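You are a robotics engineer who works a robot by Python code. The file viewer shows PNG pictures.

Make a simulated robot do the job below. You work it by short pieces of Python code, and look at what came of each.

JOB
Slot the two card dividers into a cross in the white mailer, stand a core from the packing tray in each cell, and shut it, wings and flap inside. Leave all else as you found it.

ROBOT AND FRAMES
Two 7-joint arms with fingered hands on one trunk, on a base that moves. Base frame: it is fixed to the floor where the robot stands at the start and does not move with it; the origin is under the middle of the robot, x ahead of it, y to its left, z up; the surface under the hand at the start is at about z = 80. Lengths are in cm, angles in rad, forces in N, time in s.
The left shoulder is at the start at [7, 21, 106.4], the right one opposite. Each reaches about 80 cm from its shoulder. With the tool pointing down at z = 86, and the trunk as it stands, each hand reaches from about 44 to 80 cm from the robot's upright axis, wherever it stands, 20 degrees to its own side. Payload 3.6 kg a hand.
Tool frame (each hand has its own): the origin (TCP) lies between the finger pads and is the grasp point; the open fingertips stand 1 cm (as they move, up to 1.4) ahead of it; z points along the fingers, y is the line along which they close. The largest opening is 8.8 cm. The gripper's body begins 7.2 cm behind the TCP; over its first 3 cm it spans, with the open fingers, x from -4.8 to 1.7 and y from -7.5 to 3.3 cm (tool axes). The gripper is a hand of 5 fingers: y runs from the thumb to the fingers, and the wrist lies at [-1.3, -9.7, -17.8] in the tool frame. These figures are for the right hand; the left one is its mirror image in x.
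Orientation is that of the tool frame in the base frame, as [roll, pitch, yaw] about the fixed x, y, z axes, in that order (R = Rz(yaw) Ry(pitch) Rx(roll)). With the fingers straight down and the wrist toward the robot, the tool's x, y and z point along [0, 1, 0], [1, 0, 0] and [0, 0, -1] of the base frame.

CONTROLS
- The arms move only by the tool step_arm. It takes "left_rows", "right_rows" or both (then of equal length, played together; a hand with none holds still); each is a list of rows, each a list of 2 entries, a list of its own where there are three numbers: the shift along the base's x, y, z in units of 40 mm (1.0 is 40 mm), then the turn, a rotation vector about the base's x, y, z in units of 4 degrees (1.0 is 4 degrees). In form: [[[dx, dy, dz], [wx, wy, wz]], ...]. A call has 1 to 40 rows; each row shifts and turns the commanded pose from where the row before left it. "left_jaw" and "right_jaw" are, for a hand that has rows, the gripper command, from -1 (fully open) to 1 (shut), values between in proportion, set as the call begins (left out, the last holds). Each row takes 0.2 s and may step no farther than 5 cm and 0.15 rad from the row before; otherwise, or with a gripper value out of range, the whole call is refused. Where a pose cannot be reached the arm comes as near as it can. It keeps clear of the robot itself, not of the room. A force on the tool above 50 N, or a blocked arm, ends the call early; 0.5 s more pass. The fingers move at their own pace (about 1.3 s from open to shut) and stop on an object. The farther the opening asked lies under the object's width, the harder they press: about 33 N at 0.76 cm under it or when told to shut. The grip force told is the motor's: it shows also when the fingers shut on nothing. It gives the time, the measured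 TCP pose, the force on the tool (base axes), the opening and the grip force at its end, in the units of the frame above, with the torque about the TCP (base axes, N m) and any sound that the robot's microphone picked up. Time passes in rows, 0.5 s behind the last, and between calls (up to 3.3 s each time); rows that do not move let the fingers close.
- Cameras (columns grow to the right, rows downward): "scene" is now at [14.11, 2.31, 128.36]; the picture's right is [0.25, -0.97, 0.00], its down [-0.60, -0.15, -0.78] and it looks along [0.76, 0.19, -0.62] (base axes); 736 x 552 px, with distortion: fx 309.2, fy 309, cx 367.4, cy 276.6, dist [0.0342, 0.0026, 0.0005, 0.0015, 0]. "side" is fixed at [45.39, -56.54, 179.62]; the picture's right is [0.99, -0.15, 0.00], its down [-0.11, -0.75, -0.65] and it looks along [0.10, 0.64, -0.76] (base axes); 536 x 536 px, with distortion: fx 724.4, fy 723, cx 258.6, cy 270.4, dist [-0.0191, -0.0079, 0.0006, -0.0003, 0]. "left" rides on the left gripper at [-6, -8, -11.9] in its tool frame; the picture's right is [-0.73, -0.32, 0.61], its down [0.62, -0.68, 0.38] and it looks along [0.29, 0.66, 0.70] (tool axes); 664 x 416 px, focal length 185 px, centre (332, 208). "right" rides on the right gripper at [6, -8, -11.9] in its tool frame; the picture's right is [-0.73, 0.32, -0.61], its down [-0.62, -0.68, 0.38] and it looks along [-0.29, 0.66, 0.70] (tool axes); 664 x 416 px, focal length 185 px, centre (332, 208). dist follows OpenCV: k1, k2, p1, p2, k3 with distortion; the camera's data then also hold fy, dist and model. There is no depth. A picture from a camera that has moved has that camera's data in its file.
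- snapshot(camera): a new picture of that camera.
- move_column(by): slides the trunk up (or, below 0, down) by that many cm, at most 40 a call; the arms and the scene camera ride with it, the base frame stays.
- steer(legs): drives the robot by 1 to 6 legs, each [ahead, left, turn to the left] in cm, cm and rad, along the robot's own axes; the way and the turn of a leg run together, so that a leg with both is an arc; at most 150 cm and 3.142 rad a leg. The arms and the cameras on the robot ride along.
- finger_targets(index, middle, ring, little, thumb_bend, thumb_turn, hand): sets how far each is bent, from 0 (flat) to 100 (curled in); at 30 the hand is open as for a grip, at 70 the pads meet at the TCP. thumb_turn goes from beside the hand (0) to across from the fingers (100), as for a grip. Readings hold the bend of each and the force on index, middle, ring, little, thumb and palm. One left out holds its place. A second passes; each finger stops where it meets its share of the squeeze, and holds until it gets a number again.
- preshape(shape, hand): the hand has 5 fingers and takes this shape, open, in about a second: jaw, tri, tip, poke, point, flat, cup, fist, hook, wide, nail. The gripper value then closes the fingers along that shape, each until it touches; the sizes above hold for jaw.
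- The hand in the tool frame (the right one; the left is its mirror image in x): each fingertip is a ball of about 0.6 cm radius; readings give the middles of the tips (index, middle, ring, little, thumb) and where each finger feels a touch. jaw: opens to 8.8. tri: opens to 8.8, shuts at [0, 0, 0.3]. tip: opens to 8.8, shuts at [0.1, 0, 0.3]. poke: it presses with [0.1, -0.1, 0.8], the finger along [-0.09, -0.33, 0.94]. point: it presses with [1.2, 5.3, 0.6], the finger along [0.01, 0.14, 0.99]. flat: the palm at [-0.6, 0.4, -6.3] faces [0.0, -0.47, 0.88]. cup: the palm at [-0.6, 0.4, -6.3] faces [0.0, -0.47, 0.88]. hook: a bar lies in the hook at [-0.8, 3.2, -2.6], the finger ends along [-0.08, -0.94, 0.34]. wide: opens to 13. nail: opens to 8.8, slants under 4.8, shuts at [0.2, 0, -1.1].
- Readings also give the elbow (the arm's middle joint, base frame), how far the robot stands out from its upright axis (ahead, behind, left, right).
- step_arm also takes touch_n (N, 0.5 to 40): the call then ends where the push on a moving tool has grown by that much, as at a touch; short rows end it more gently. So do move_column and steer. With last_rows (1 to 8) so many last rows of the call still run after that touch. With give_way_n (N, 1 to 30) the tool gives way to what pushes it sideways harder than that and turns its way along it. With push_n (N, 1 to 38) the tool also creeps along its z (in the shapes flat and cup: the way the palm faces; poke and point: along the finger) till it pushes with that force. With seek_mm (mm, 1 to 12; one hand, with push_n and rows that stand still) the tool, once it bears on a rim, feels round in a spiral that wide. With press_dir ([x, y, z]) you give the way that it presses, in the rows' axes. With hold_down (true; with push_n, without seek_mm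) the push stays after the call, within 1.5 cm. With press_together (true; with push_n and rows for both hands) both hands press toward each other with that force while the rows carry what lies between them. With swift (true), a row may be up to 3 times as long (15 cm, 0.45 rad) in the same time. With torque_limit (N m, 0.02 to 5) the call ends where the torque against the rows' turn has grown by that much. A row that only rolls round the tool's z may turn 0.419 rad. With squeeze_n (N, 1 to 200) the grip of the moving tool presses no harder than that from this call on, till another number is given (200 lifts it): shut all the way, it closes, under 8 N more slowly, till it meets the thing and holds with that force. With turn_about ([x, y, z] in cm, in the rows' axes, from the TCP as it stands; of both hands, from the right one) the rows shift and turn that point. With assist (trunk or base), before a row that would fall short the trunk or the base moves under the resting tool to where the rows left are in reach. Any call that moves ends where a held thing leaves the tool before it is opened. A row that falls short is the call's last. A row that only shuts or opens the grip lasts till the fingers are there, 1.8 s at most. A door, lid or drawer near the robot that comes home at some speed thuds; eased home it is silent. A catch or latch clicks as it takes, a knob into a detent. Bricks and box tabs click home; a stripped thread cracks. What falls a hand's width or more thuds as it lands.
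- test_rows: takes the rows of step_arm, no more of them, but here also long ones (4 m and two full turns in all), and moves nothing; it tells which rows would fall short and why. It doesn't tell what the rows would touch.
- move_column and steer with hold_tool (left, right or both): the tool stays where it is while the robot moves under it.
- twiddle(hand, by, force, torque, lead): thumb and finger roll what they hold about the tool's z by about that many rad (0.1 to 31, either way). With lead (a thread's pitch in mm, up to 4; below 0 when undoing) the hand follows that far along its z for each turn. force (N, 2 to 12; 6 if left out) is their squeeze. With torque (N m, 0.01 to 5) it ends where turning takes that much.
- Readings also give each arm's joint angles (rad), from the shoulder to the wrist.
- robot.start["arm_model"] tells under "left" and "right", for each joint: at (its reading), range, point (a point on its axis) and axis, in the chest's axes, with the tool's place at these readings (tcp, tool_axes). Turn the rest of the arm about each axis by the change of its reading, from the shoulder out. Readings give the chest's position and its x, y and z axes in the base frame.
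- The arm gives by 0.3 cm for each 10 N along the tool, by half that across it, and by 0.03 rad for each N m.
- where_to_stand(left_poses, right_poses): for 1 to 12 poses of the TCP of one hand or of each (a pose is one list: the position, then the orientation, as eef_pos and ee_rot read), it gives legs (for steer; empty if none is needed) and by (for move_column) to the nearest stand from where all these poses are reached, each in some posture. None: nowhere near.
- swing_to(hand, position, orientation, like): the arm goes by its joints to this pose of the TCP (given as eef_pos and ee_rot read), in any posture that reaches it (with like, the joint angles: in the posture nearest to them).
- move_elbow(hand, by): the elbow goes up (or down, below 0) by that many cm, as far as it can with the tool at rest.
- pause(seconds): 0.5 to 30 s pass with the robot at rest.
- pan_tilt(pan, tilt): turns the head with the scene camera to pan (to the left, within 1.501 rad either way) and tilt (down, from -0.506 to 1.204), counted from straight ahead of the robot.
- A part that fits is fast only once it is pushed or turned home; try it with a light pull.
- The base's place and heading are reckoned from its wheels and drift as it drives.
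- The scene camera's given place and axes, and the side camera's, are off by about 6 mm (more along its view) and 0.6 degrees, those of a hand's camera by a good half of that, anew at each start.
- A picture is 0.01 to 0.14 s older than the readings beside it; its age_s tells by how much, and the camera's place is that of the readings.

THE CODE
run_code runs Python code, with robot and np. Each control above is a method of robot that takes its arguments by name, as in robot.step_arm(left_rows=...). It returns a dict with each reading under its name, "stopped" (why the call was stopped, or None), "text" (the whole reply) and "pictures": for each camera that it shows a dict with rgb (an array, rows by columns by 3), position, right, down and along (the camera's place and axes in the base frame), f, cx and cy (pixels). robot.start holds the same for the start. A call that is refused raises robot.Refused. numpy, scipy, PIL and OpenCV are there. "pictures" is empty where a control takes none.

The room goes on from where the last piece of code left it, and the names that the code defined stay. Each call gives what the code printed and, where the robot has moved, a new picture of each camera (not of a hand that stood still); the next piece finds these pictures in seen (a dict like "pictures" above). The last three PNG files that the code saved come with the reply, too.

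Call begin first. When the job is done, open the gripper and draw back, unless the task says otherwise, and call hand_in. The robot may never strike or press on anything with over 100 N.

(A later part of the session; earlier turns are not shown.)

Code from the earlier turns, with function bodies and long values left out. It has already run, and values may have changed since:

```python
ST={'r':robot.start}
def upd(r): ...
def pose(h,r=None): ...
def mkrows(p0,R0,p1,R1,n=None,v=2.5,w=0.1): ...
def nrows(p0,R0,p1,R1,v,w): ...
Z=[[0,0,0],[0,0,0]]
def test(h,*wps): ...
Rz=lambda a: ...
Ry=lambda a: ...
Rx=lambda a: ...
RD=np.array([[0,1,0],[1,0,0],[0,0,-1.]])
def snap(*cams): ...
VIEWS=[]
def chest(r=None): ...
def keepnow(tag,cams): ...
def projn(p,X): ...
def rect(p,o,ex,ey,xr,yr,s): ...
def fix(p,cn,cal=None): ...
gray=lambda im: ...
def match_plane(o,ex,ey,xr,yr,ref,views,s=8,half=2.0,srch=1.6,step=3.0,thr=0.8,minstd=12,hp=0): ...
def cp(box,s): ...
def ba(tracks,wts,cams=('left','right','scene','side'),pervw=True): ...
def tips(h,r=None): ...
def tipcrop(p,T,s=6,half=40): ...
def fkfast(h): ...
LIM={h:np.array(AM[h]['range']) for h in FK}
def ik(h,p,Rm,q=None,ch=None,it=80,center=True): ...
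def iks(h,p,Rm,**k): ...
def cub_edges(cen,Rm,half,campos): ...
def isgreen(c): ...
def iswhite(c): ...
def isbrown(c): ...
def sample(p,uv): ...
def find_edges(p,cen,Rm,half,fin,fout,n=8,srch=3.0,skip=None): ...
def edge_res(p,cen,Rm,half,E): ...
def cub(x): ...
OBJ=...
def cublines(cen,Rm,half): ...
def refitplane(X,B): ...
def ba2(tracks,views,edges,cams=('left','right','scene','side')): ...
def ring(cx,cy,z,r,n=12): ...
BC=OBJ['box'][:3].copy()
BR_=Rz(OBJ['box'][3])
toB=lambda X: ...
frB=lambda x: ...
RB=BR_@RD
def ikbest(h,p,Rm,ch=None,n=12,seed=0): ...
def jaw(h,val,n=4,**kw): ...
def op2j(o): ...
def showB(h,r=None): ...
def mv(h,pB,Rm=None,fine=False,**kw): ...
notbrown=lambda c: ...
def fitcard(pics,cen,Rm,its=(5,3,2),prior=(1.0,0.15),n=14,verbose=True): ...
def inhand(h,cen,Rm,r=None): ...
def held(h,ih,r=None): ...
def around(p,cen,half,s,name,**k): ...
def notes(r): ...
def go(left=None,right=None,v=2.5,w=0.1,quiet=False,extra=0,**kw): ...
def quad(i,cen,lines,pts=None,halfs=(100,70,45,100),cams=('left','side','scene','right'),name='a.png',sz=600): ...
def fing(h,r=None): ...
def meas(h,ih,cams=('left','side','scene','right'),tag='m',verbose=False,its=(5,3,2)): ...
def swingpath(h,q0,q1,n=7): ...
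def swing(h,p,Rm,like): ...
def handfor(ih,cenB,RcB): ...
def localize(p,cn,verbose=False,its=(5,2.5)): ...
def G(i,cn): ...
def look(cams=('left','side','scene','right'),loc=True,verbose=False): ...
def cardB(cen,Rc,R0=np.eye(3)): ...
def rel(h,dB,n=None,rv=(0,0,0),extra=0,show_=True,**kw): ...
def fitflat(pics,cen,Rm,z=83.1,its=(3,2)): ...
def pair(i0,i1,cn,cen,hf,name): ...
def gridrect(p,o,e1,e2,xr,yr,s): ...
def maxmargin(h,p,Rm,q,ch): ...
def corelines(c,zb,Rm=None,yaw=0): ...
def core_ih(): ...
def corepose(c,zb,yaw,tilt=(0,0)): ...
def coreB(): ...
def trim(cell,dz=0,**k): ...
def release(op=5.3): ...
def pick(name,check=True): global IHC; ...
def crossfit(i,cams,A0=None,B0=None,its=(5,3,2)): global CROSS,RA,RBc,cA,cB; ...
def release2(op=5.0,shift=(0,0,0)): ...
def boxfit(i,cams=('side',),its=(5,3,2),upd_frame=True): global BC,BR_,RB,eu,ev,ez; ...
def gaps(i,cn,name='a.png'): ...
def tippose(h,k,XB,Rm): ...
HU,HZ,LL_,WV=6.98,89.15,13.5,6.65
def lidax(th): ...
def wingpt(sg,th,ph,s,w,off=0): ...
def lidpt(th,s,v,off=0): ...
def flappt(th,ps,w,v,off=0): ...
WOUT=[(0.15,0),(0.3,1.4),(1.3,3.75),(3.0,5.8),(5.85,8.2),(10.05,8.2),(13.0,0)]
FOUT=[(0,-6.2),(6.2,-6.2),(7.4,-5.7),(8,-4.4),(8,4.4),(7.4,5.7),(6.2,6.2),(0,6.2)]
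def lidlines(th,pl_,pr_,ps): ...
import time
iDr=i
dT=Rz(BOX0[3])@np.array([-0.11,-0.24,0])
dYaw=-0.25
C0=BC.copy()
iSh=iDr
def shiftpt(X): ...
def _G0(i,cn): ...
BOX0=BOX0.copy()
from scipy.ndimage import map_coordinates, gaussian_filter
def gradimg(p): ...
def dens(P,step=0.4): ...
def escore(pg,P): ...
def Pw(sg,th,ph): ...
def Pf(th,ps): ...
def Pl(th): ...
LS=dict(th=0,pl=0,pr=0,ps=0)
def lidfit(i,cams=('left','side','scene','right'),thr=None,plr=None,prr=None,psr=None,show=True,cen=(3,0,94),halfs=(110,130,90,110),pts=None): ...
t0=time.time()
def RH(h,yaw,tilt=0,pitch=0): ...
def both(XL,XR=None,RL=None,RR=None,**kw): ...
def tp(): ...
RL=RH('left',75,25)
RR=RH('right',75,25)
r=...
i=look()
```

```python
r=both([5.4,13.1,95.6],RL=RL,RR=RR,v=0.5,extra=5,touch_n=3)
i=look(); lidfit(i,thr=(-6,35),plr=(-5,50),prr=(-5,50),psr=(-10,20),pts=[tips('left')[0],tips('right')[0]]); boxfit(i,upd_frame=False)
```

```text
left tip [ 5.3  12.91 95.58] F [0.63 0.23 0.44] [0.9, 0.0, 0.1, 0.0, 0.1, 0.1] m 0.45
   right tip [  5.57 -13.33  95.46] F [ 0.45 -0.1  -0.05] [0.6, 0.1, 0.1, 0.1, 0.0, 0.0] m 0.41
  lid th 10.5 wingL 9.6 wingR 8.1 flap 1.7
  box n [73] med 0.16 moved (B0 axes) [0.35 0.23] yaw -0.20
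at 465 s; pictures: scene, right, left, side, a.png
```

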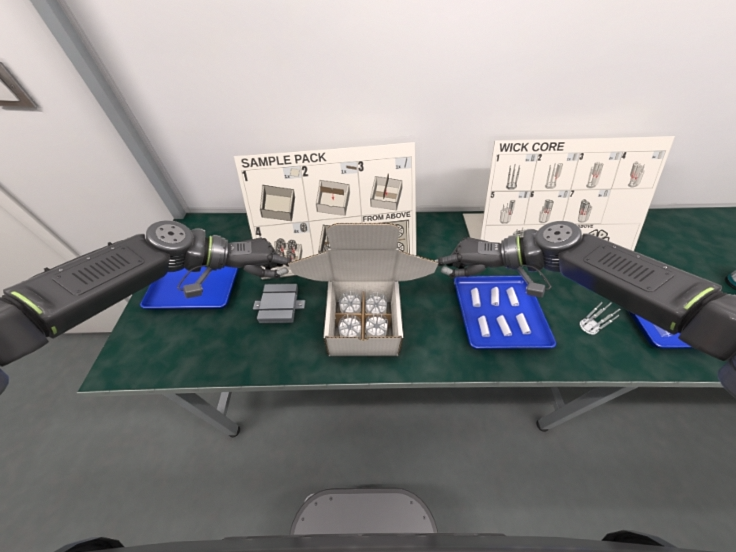

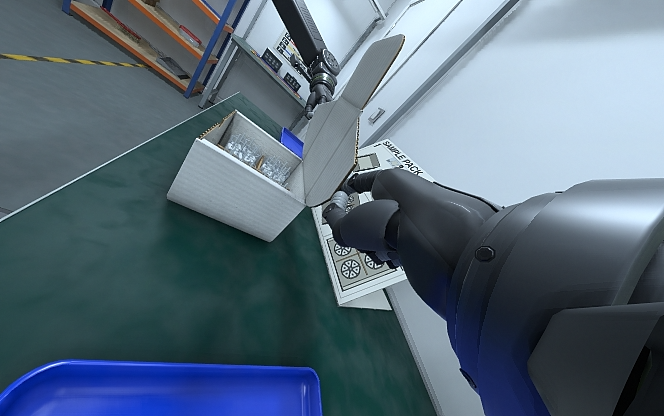

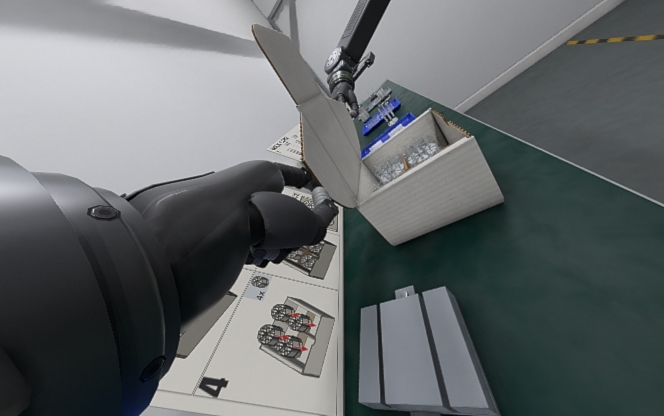

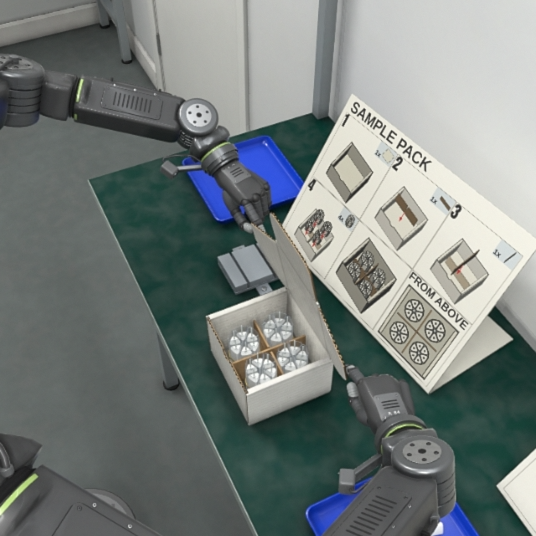

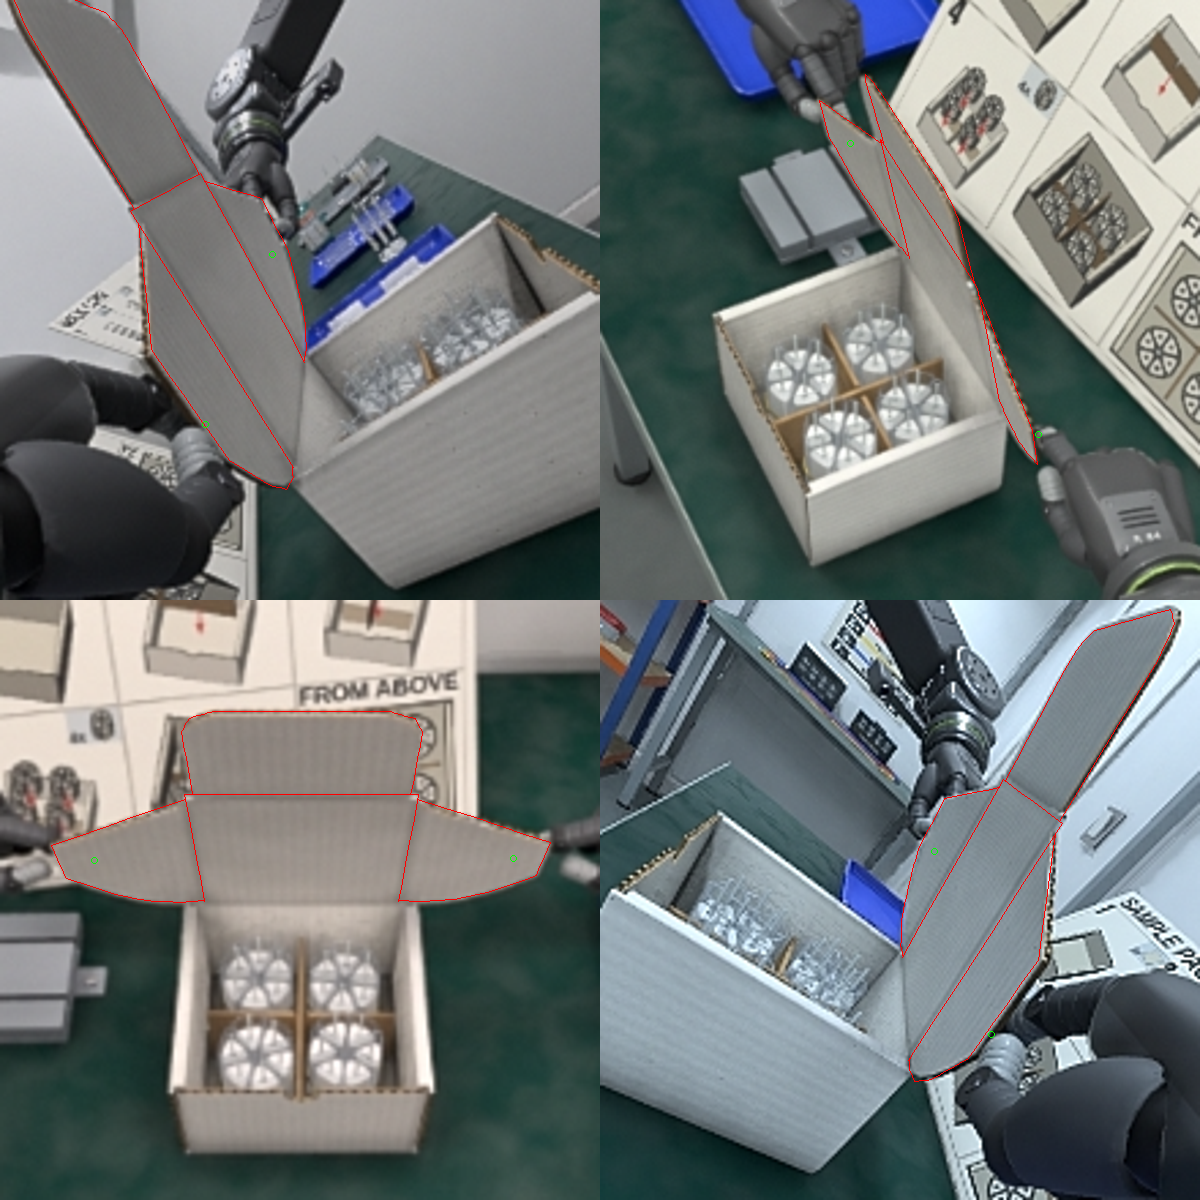

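```python
r=upd(robot.pause(seconds=2)); tp()
r=both([9.0,13.4,95.6],RL=RL,RR=RR,v=0.6,extra=2)
r=upd(robot.pause(seconds=2)); tp()
boxfit(look(cams=('side',),loc=False))
i=look(); lidfit(i,thr=(-6,20),plr=(-5,20),prr=(-5,20),psr=(-10,20),pts=[tips('left')[0],tips('right')[0]])
```

```text
left tip [ 5.29 12.91 95.58] F [0.62 0.35 0.13] [0.6, 0.0, 0.1, 0.0, 0.0, 0.0] m 0.45
   right tip [  5.34 -13.32  95.4 ] F [ 0.77 -0.08  0.38] [0.6, 0.0, 0.0, 0.0, 0.0, 0.0] m 0.41
   left tip [ 9.05 13.54 95.61] F [-0.1   0.54 -0.18] [0.0, 0.0, 0.0, 0.0, 0.0, 0.0] m 0.45
   right tip [  8.75 -13.27  95.71] F [ 0.24 -0.23  0.1 ] [0.0, 0.1, 0.0, 0.0, 0.0, 0.0] m 0.41
   left tip [ 9.04 13.53 95.61] F [-0.03 -0.21 -0.09] [0.1, 0.1, 0.0, 0.0, 0.0, 0.0] m 0.45
   right tip [  8.75 -13.29  95.71] F [0.   0.   0.06] [0.0, 0.1, 0.0, 0.0, 0.0, 0.0] m 0.41
  box n [76] med 0.07 moved (B0 axes) [0.32 0.15] yaw -0.57
  lid th 1.5 wingL 2.5 wingR 2.2 flap 1.2
at 471 s; pictures: scene, right, left, side, a.png
```

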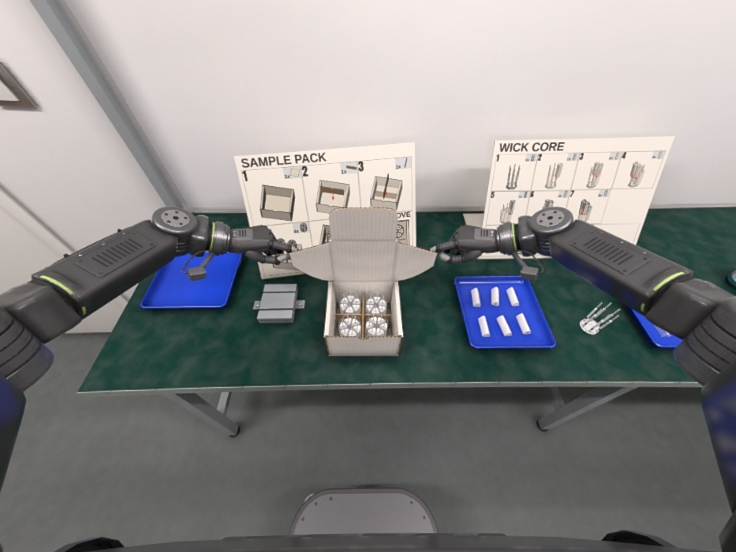

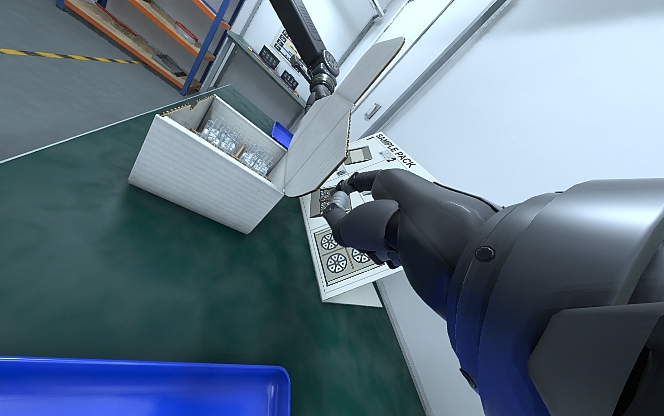

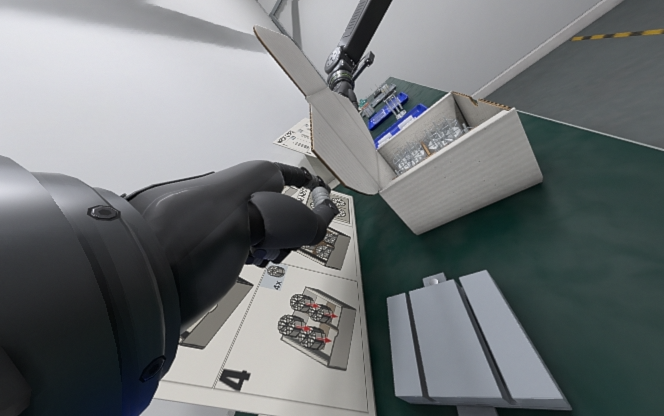

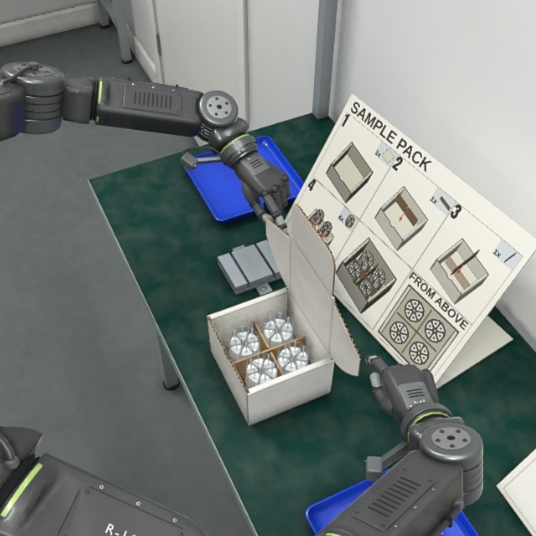

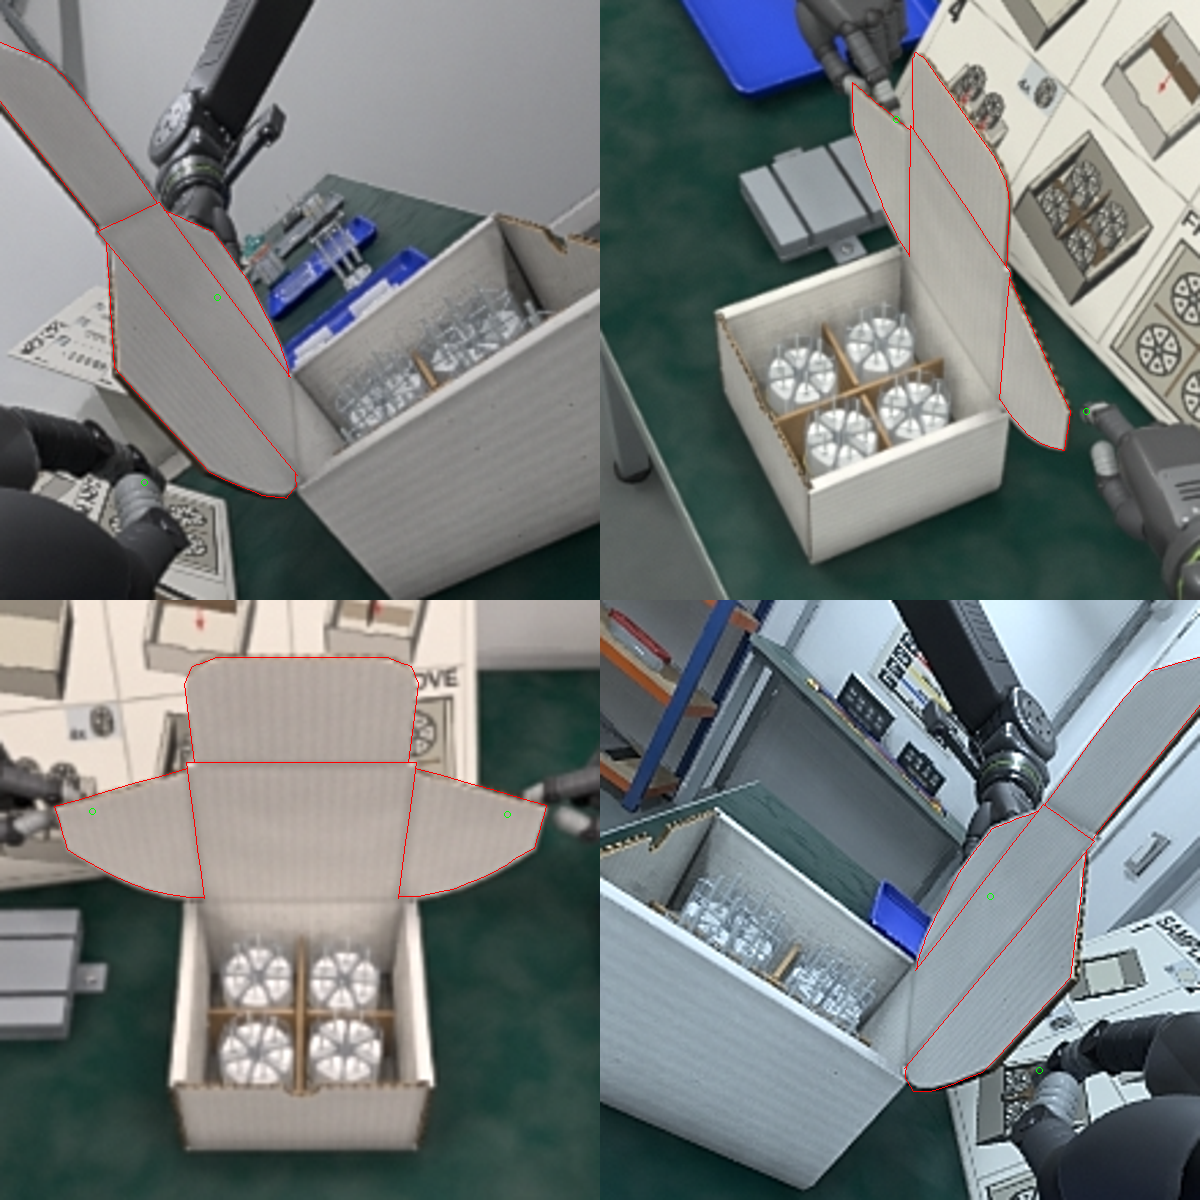

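```python
for X,yaw,tilt in (([-1.5,-7.2,90.2],0,0),([-1.5,-7.2,96],0,0),([-1.5,-7.2,90.2],10,0),([-3,-7.2,90.2],45,0),([-5,-15,98],20,0)):
    iks('right',frB(X),RH('right',yaw,tilt))
test('right',(frB([7,-26,99]),RR),(frB([-3,-20,100]),RH('right',30)),(frB([-2,-7.2,96]),RB),(frB([-2,-7.2,90.2]),RB))
print(toB(pose('right')[0]))
```

```text
right [56.38 -0.12 90.2 ] err 5.94 0.391 margin 0.00 q [ 1.6   0.61 -2.57  2.04  2.86  0.93 -0.61] elbow [ 50.47 -33.05 123.34] wrist [ 46.   -15.38 100.45]
right [56.38 -0.12 96.  ] err 6.60 0.448 margin 0.00 q [ 1.72  0.71 -2.57  2.15  2.86  0.87 -0.66] elbow [ 49.49 -35.95 126.41] wrist [ 46.34 -16.5  104.78]
right [56.38 -0.12 90.2 ] err 4.70 0.336 margin 0.00 q [ 1.64  0.59 -2.57  1.99  2.86  0.78 -0.69] elbow [ 50.72 -32.3  124.51] wrist [ 48.1  -14.63 101.33]
right [54.94 -0.53 90.2 ] err 0.00 0.000 margin 0.54 q [ 1.22  0.79 -1.73  1.97  0.77 -0.76  0.69] elbow [ 47.6  -37.33 116.6 ] wrist [ 51.33  -9.61 107.98]
right [55.15 -8.58 98.  ] err 0.00 0.000 margin 0.23 q [ 1.46  1.04 -1.8   2.29  0.71 -1.03  1.16] elbow [ 44.91 -43.62 122.39] wrist [ 48.05 -15.29 115.78]
every row is in reach
right fingertips at the last pose, as now bent (base frame): [[60.7, 2.3, 90.2], [55.7, -1.2, 95.0], [55.8, -2.5, 95.5], [56.1, -3.5, 95.8], [58.1, 1.9, 92.5]]
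[  8.83 -18.21  93.54]
at 471 s; pictures: scene, side
```

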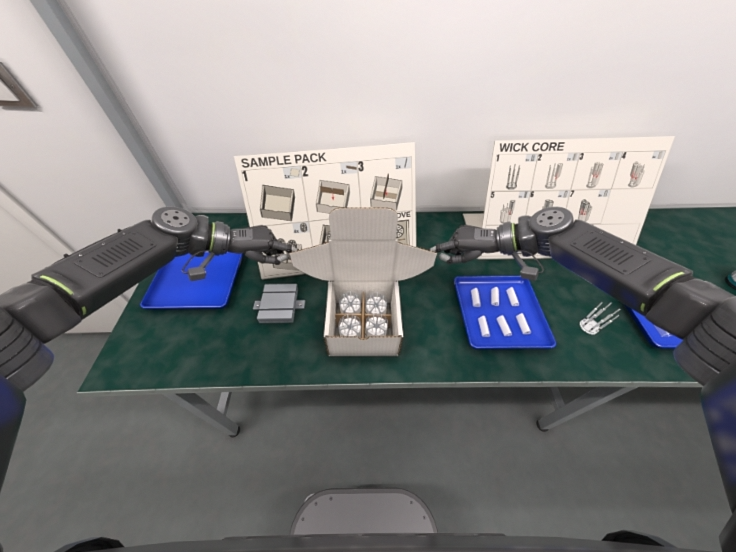

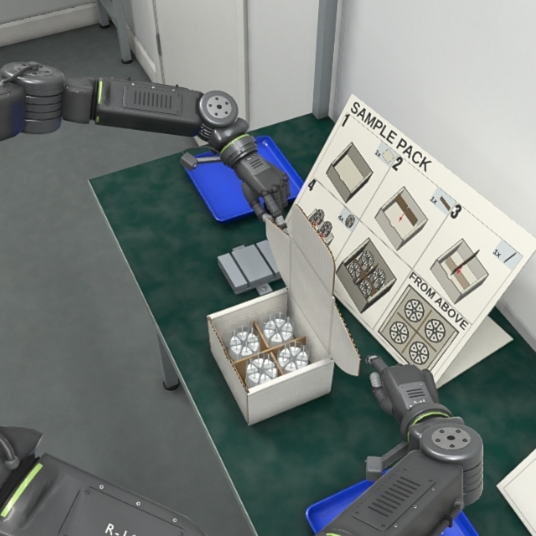

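```python
r=mv('right',[7,-26,98],RR)
r=mv('right',[-4,-20,100],RH('right',35))
r=upd(robot.preshape(shape='jaw',hand='right'))
r=jaw('right',op2j(7.0),n=5)
print(r['right_fingertips'],r['right_joint angles'])
r=mv('right',[-2.2,-7.3,93],RB,fine=True); notes(r)
print(toB(tips('right')),r['right_joint angles'],r['chest position']); tp()
i=look(); quad(i,frB([-2,-7.3,90]),cublines(*cub(OBJ['box'])),pts=tips('right'),halfs=(100,80,50,100))
```

```text
right B: [  7.23 -26.    98.09] rot vs RB [ 16.71 -21.26  73.46] F [ 0.7   0.63 -1.  ] open 8.06 grip 0.0 [0.0, 0.0, 0.1, 0.0, 0.0, 0.0] stopped: None
right B: [ -4.07 -20.17  99.97] rot vs RB [-0.03 -0.11 35.32] F [-0.92  0.78 -0.1 ] open 8.06 grip 0.1 [0.0, 0.0, 0.0, 0.0, 0.1, 0.0] stopped: None
[[0.48, 4.02, 0.4], [-0.91, 4.04, 0.29], [-2.32, 4.19, 0.09], [-3.65, 4.21, -1.24], [0.0, -3.92, 0.28]] [1.412, 1.239, -1.662, 2.203, 1.082, -0.815, 0.504]
right B: [-2.16 -7.23 92.85] rot vs RB [-0.06  0.09  0.32] F [ 0.03  0.44 -0.36] open 7.09 grip 0.1 [0.1, 0.1, 0.0, 0.0, 0.1, 0.1] stopped: None
[[  1.87  -6.63  92.47]
 [  1.93  -8.07  92.55]
 [  2.04  -9.52  92.76]
 [  2.07 -10.85  94.09]
 [ -6.22  -7.31  92.51]] [1.314, 0.63, -1.777, 2.066, 0.548, -1.358, 1.632] [8.59, -6.11, 125.13]
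   left tip [ 9.04 13.69 95.69] F [-0.31  0.11  0.2 ] [0.0, 0.0, 0.0, 0.0, 0.1, 0.0] m 0.44
   right tip [ 1.87 -6.63 92.47] F [ 0.03  0.44 -0.36] [0.1, 0.1, 0.0, 0.0, 0.1, 0.1] m 0.06
at 481 s; pictures: scene, right, side, a.png
```

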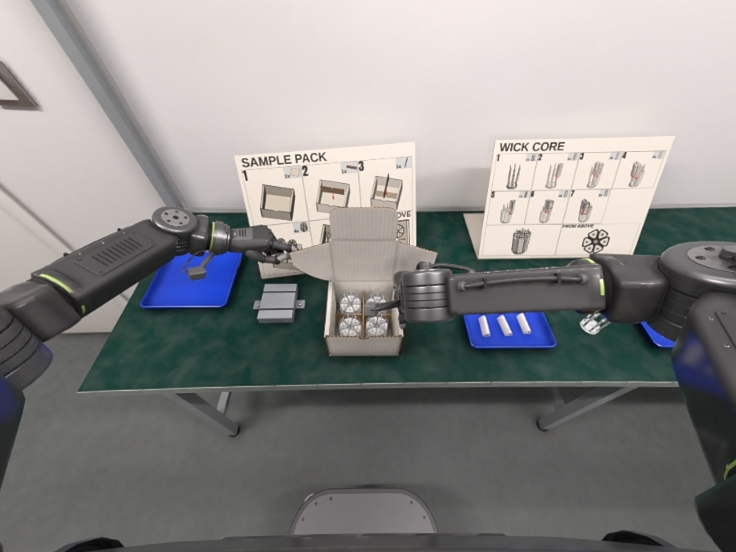

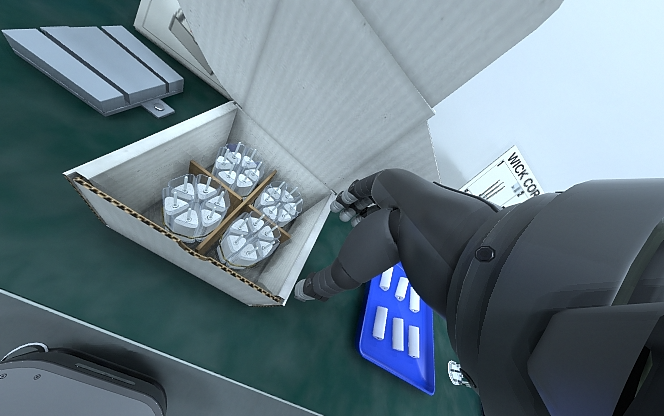

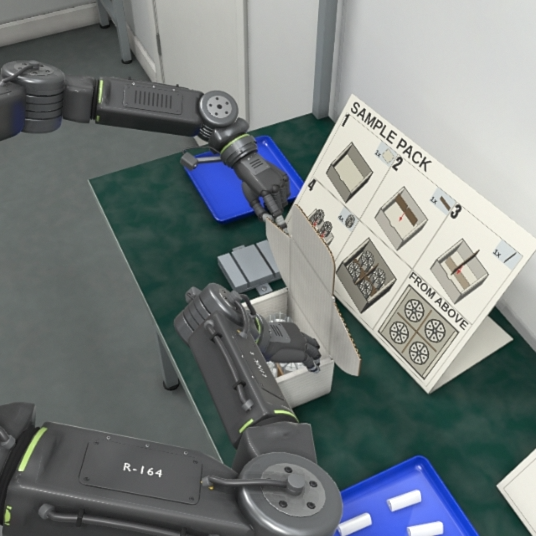

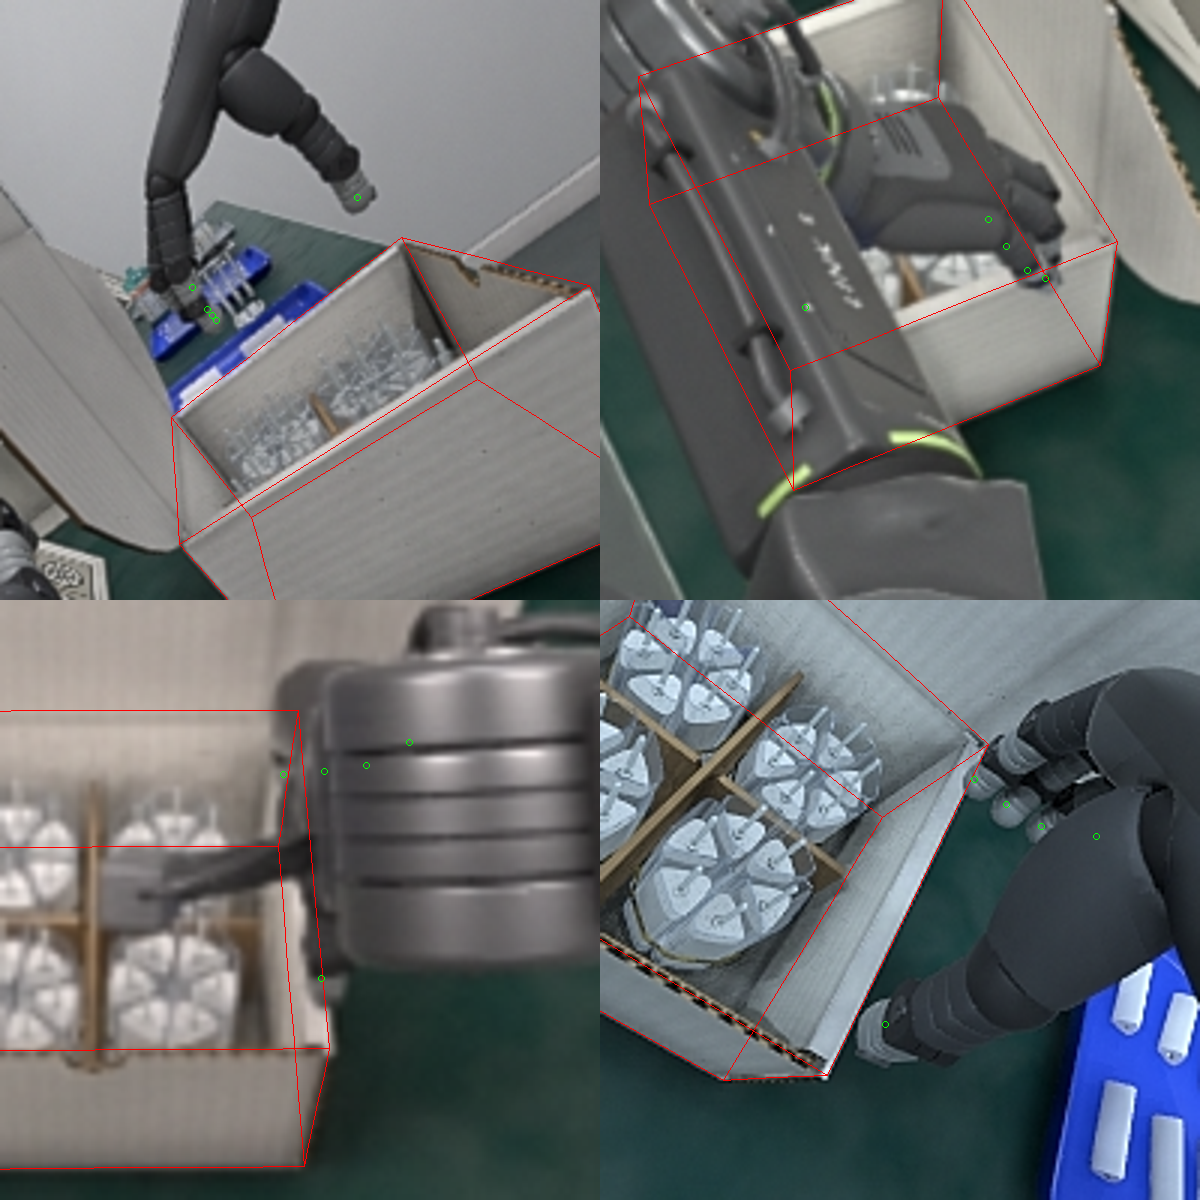

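```python
r=mv('right',[-2.0,-7.33,90.9],RB,v=1.0,extra=2,touch_n=2.5)
r=rel('right',[0,0,-1.2],n=8,touch_n=2.0)
print(toB(tips('right')))
r=upd(robot.step_arm(right_rows=[Z]*8,push_n=7,hold_down=True)); showB('right'); print(toB(tips('right')))
r=upd(robot.pause(seconds=1.5)); tp(); notes(r)
i=look(); quad(i,frB([-2,-7.3,90]),cublines(*cub(OBJ['box'])),pts=tips('right'),halfs=(100,80,50,100)); boxfit(i,upd_frame=False)
```

```text
right B: [-1.93 -7.4  91.03] rot vs RB [-0.11  0.15 -0.03] F [-0.12 -0.2  -0.2 ] open 7.09 grip 0.0 [0.0, 0.2, 0.0, 0.0, 0.0, 0.0] stopped: None
right B: [-1.88 -7.37 90.23] rot vs RB [-0.11  0.15 -0.03] F [ 0.38 -0.11  0.4 ] open 6.67 grip 0.0 [0.0, 0.0, 0.1, 0.0, 0.1, 0.0] stopped: stopped in row 7 (right hand): the force on the tool changed by as much as was asked; the commanded pose now lies on the row's line, as far along as the tool got
    ["stopped in row 7 (right hand): the force on the tool changed by as much as was asked; the commanded pose now lies on the row's line, as far along as the tool got"]
[[  2.16  -6.8   89.85]
 [  2.21  -8.24  89.93]
 [  2.31  -9.69  90.13]
 [  2.33 -11.02  91.47]
 [ -6.08  -7.37  90.03]]
right B: [-2.02 -7.46 90.3 ] rot vs RB [ 0.06 -0.03 -0.08] F [-0.3   0.08  6.79] open 6.83 grip 3.1 [1.6, 0.0, 0.0, 0.0, 5.5, 0.1] stopped: None
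[[  1.94  -7.02  89.95]
 [  1.89  -8.36  89.99]
 [  2.16  -9.79  90.21]
 [  2.18 -11.12  91.54]
 [ -5.92  -7.5   89.97]]
   left tip [ 9.01 13.71 95.7 ] F [ 0.13 -0.01  0.13] [0.1, 0.0, 0.1, 0.0, 0.0, 0.0] m 0.44
   right tip [ 1.97 -7.02 89.94] F [-0.88 -0.26  6.72] [3.3, 0.0, 0.1, 0.0, 3.5, 0.0] m 0.12
  box n [32] med 0.04 moved (B0 axes) [0.3  0.14] yaw -0.52
at 488 s; pictures: scene, right, side, a.png
```

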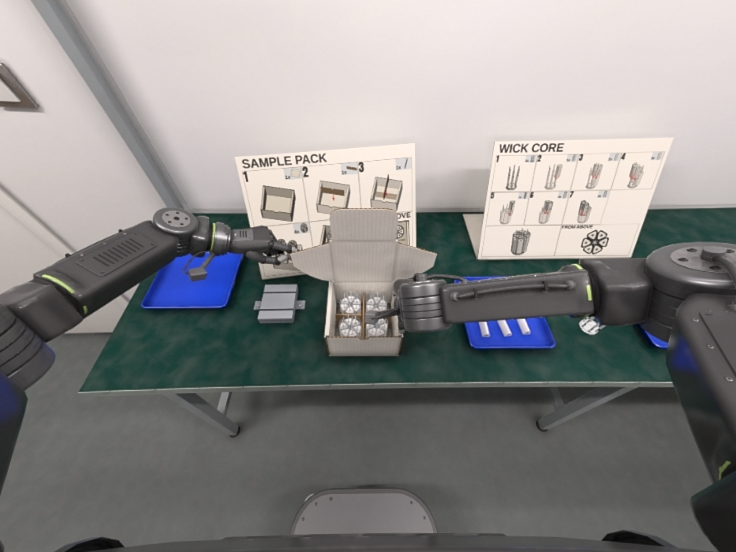

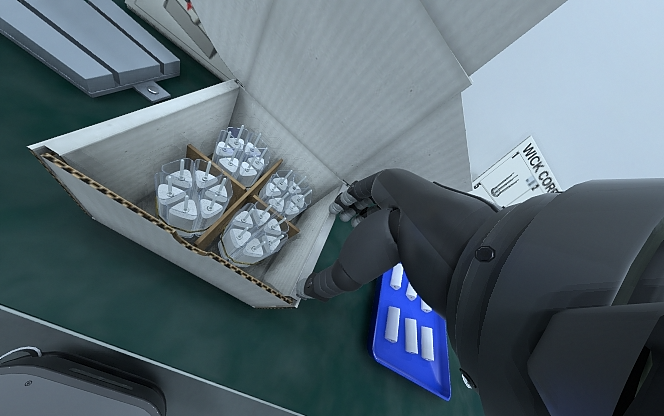

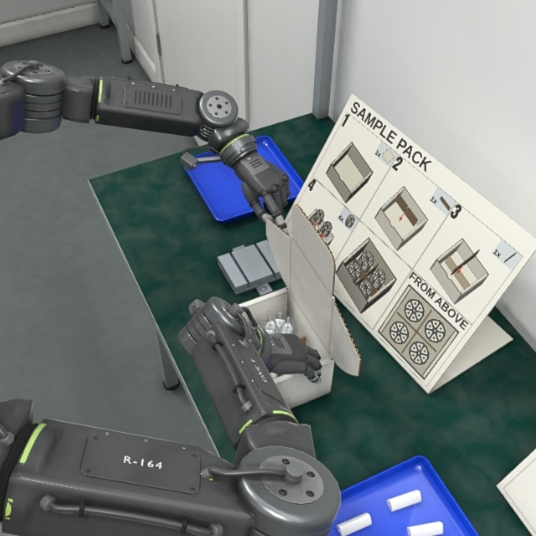

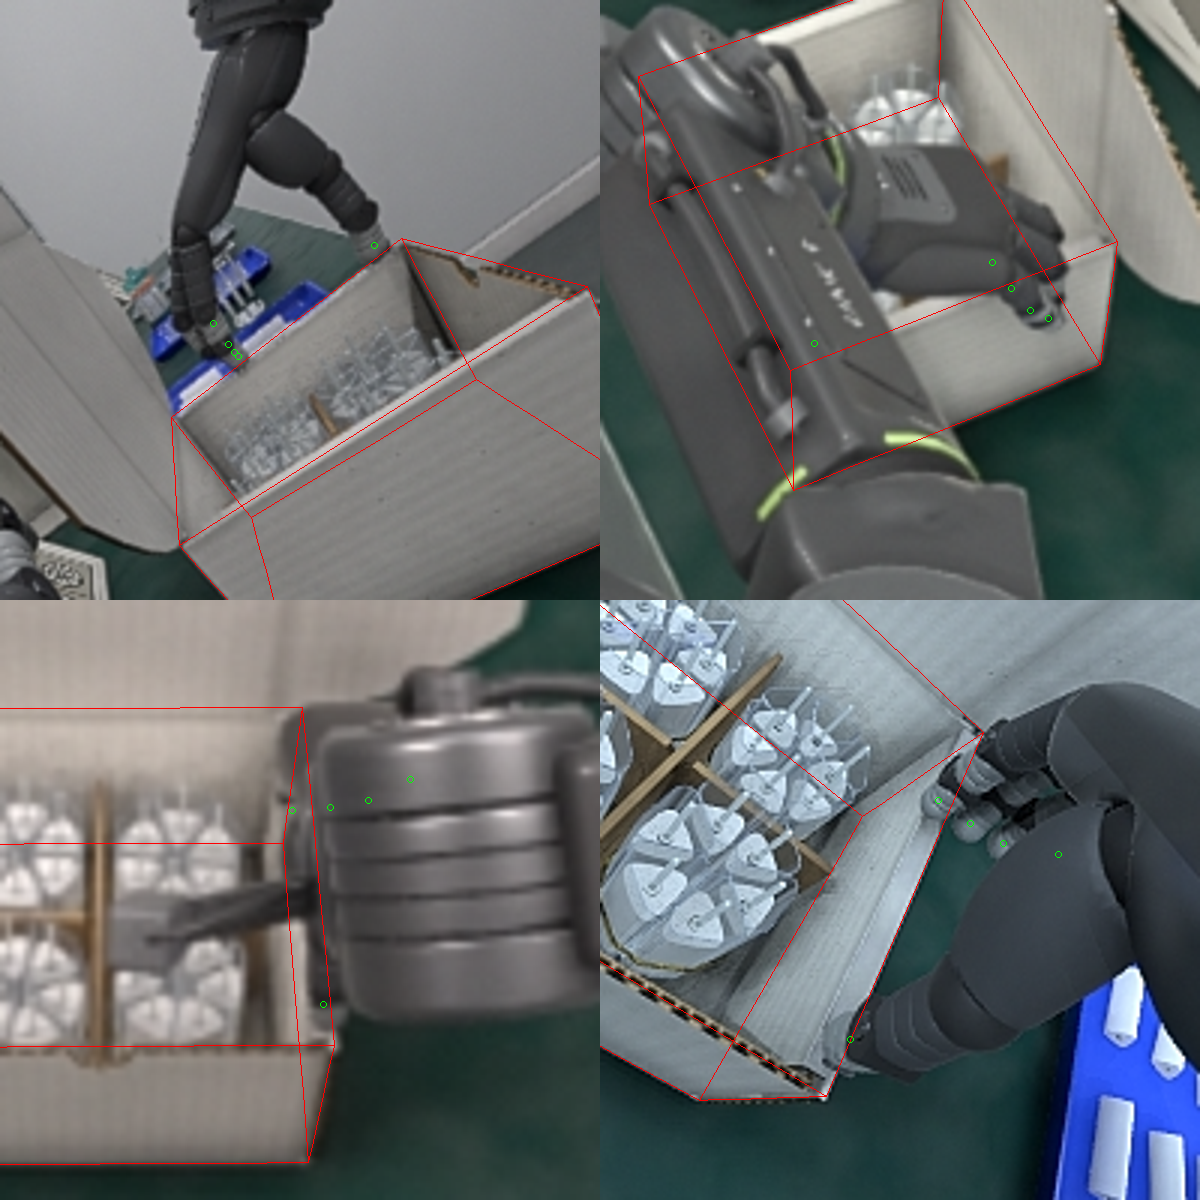

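```python
def path(left=None,right=None,v=0.8,w=0.06,extra=0,**kw):
    W={h:t for h,t in(('left',left),('right',right)) if t is not None}; cur={h:pose(h) for h in W}; rows={h:[] for h in W}
    for k in range(len(next(iter(W.values())))):
        n=max(nrows(*cur[h],*W[h][k],v,w) for h in W)
        for h in W: rows[h]+=mkrows(*cur[h],*W[h][k],n); cur[h]=(np.array(W[h][k][0],float),W[h][k][1])
    for h in W: rows[h]+=[Z]*extra
    n=len(rows[h])
    for j in range(0,n,40):
        r=upd(robot.step_arm(**{h+'_rows':rows[h][j:j+40] for h in W},**kw))
        if r['stopped'] or 'out of reach' in r['text']: break
    r['off']=bool(notes(r)); tp(); return r
def arc(h,phs,th,s=6.4,w=6.4,off=0.8,Rm=None):
    sg=1 if h=='left' else -1; Rm=pose(h)[1] if Rm is None else Rm
    ths=np.broadcast_to(th,len(phs))
    return [tippose(h,0,wingpt(sg,t,f,s,w,off),Rm) for f,t in zip(phs,ths)]
r=path(left=arc('left',[0,10,20,30,40],[0,6,8,8,8],Rm=RL),v=0.6,extra=6,touch_n=5)
i=look(); lidfit(i,thr=(-6,30),plr=(10,70),prr=(-5,20),psr=(-10,20),pts=[tips('left')[0]]); boxfit(i,upd_frame=False)
```

```text
left tip [ 2.74 12.07 94.93] F [1.66 1.43 0.25] [2.0, 0.0, 0.1, 0.1, 0.0, 0.0] m 0.49
   right tip [ 1.9  -7.   89.98] F [-0.22 -0.02  6.52] [3.6, 0.0, 0.0, 0.0, 3.1, 0.0] m 0.13
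  lid th 10.3 wingL 37.8 wingR 1.4 flap 0.1
  box n [30] med 0.05 moved (B0 axes) [0.19 0.25] yaw 0.48
at 492 s; pictures: scene, left, side, a.png
```

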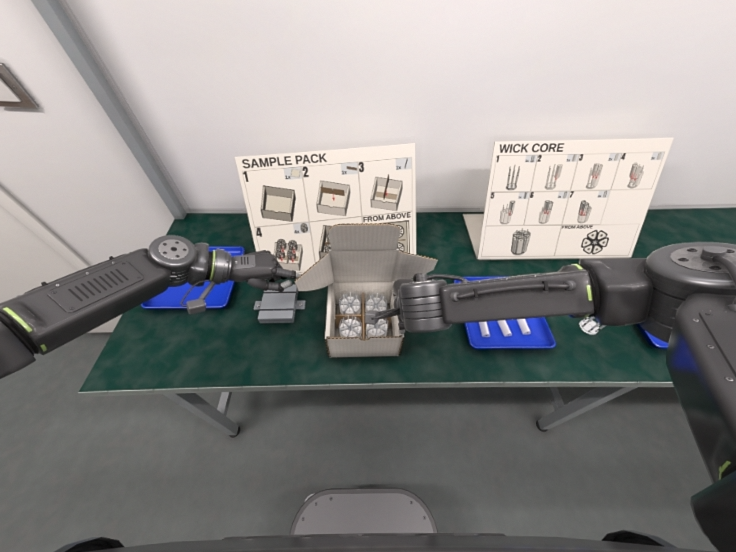

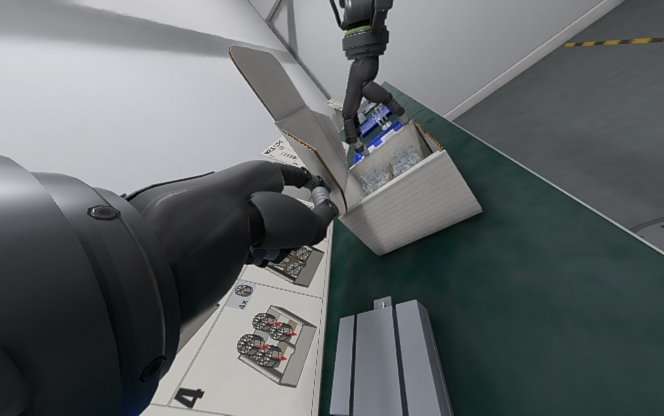

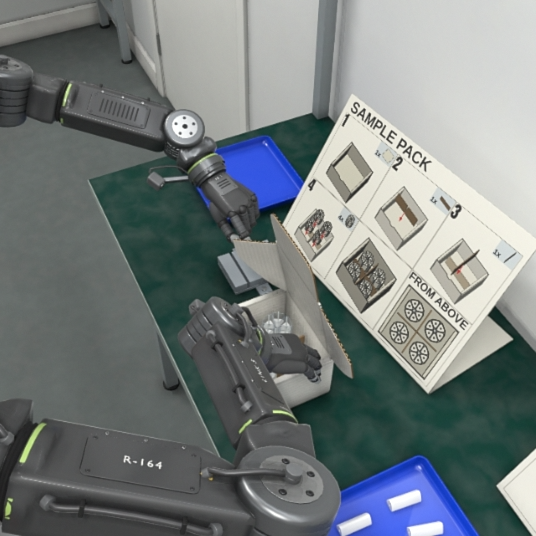

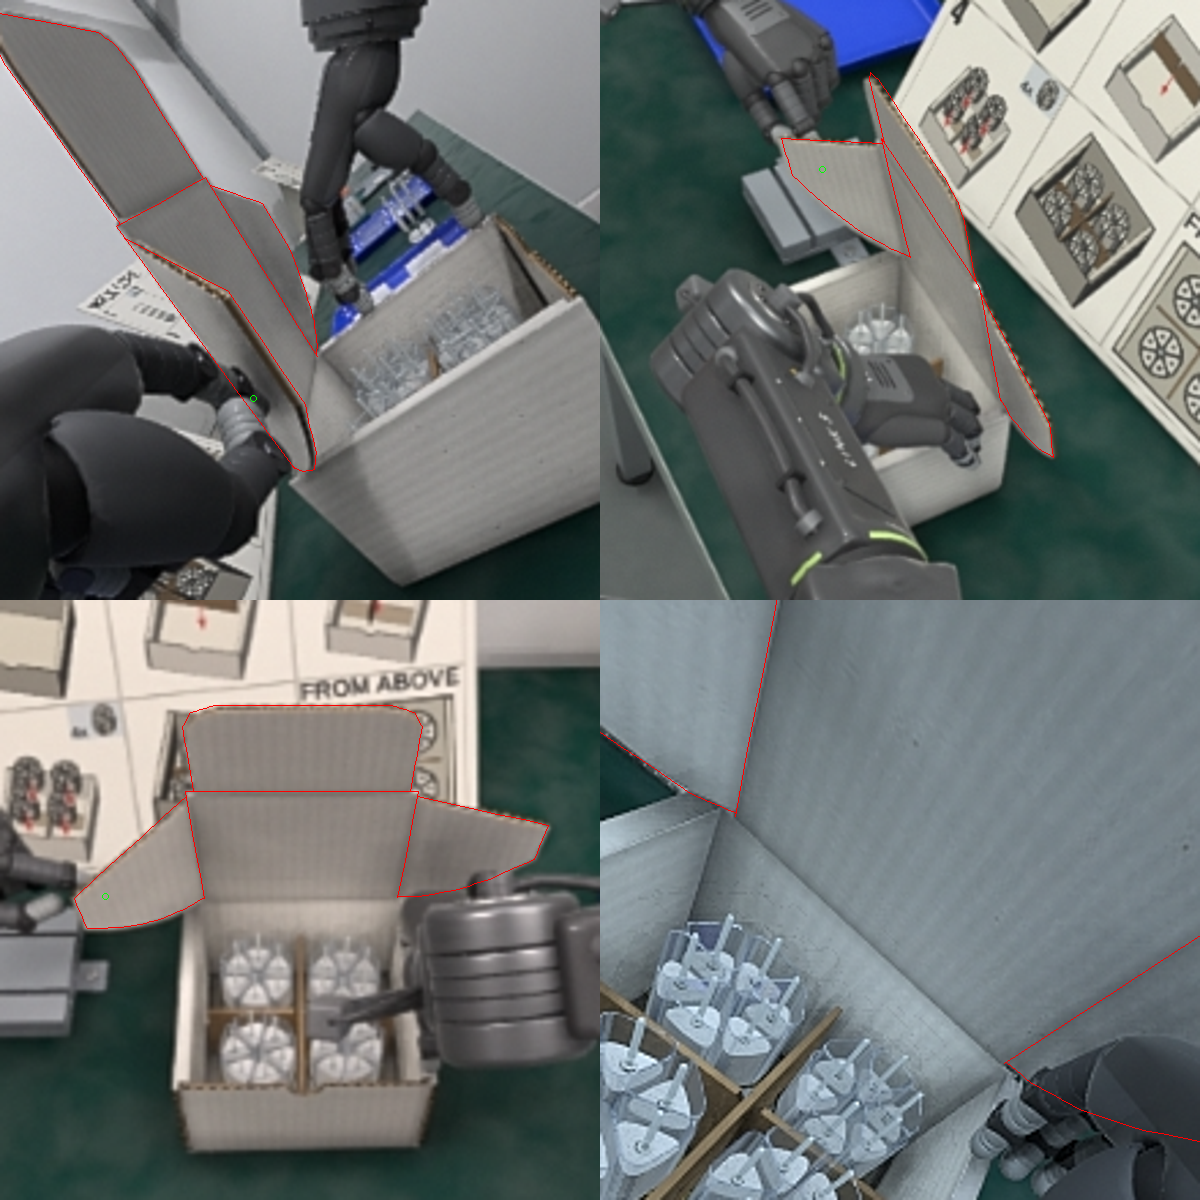

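```python
r=upd(robot.step_arm(right_rows=[Z]*8,push_n=12,hold_down=True)); tp()
r=upd(robot.pause(seconds=1.5)); tp()
for ph,th in ((55,8),(70,6)):
    r=path(left=arc('left',[ph-7,ph],th,Rm=RL),v=0.5,extra=8,touch_n=5)
i=look(); lidfit(i,thr=(-6,30),plr=(40,100),prr=(-5,20),psr=(-10,20),pts=[tips('left')[0]]); boxfit(i,upd_frame=False)
```

```text
left tip [ 2.84 12.2  95.01] F [1.54 1.24 0.1 ] [1.6, 0.0, 0.0, 0.1, 0.1, 0.0] m 0.49
   right tip [ 1.9  -6.85 89.99] F [-0.48 -0.09 11.18] [6.7, 0.0, 0.0, 0.0, 6.5, 0.1] m 0.13
   left tip [ 2.69 12.03 94.99] F [ 1.32  1.18 -0.34] [1.5, 0.0, 0.0, 0.0, 0.0, 0.0] m 0.49
   right tip [ 1.91 -6.85 89.98] F [-0.38 -0.15 13.15] [6.6, 0.0, 0.0, 0.0, 6.5, 0.1] m 0.13
   left tip [ 1.26 11.06 94.79] F [ 1.58  1.01 -0.05] [1.4, 0.0, 0.0, 0.0, 0.0, 0.0] m 0.49
   right tip [ 1.91 -6.85 89.98] F [-0.42 -0.14 13.12] [6.6, 0.0, 0.0, 0.0, 6.3, 0.1] m 0.13
   left tip [ 0.84  9.45 94.97] F [0.45 1.36 0.22] [1.5, 0.0, 0.0, 0.0, 0.1, 0.0] m 0.52
   right tip [ 1.91 -6.85 89.98] F [-0.4  -0.22 12.68] [6.4, 0.0, 0.0, 0.1, 6.4, 0.0] m 0.13
  lid th 6.0 wingL 73.8 wingR -0.5 flap 0.2
  box n [29] med 0.05 moved (B0 axes) [0.11 0.23] yaw 0.81
at 502 s; pictures: scene, left, side, a.png
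```

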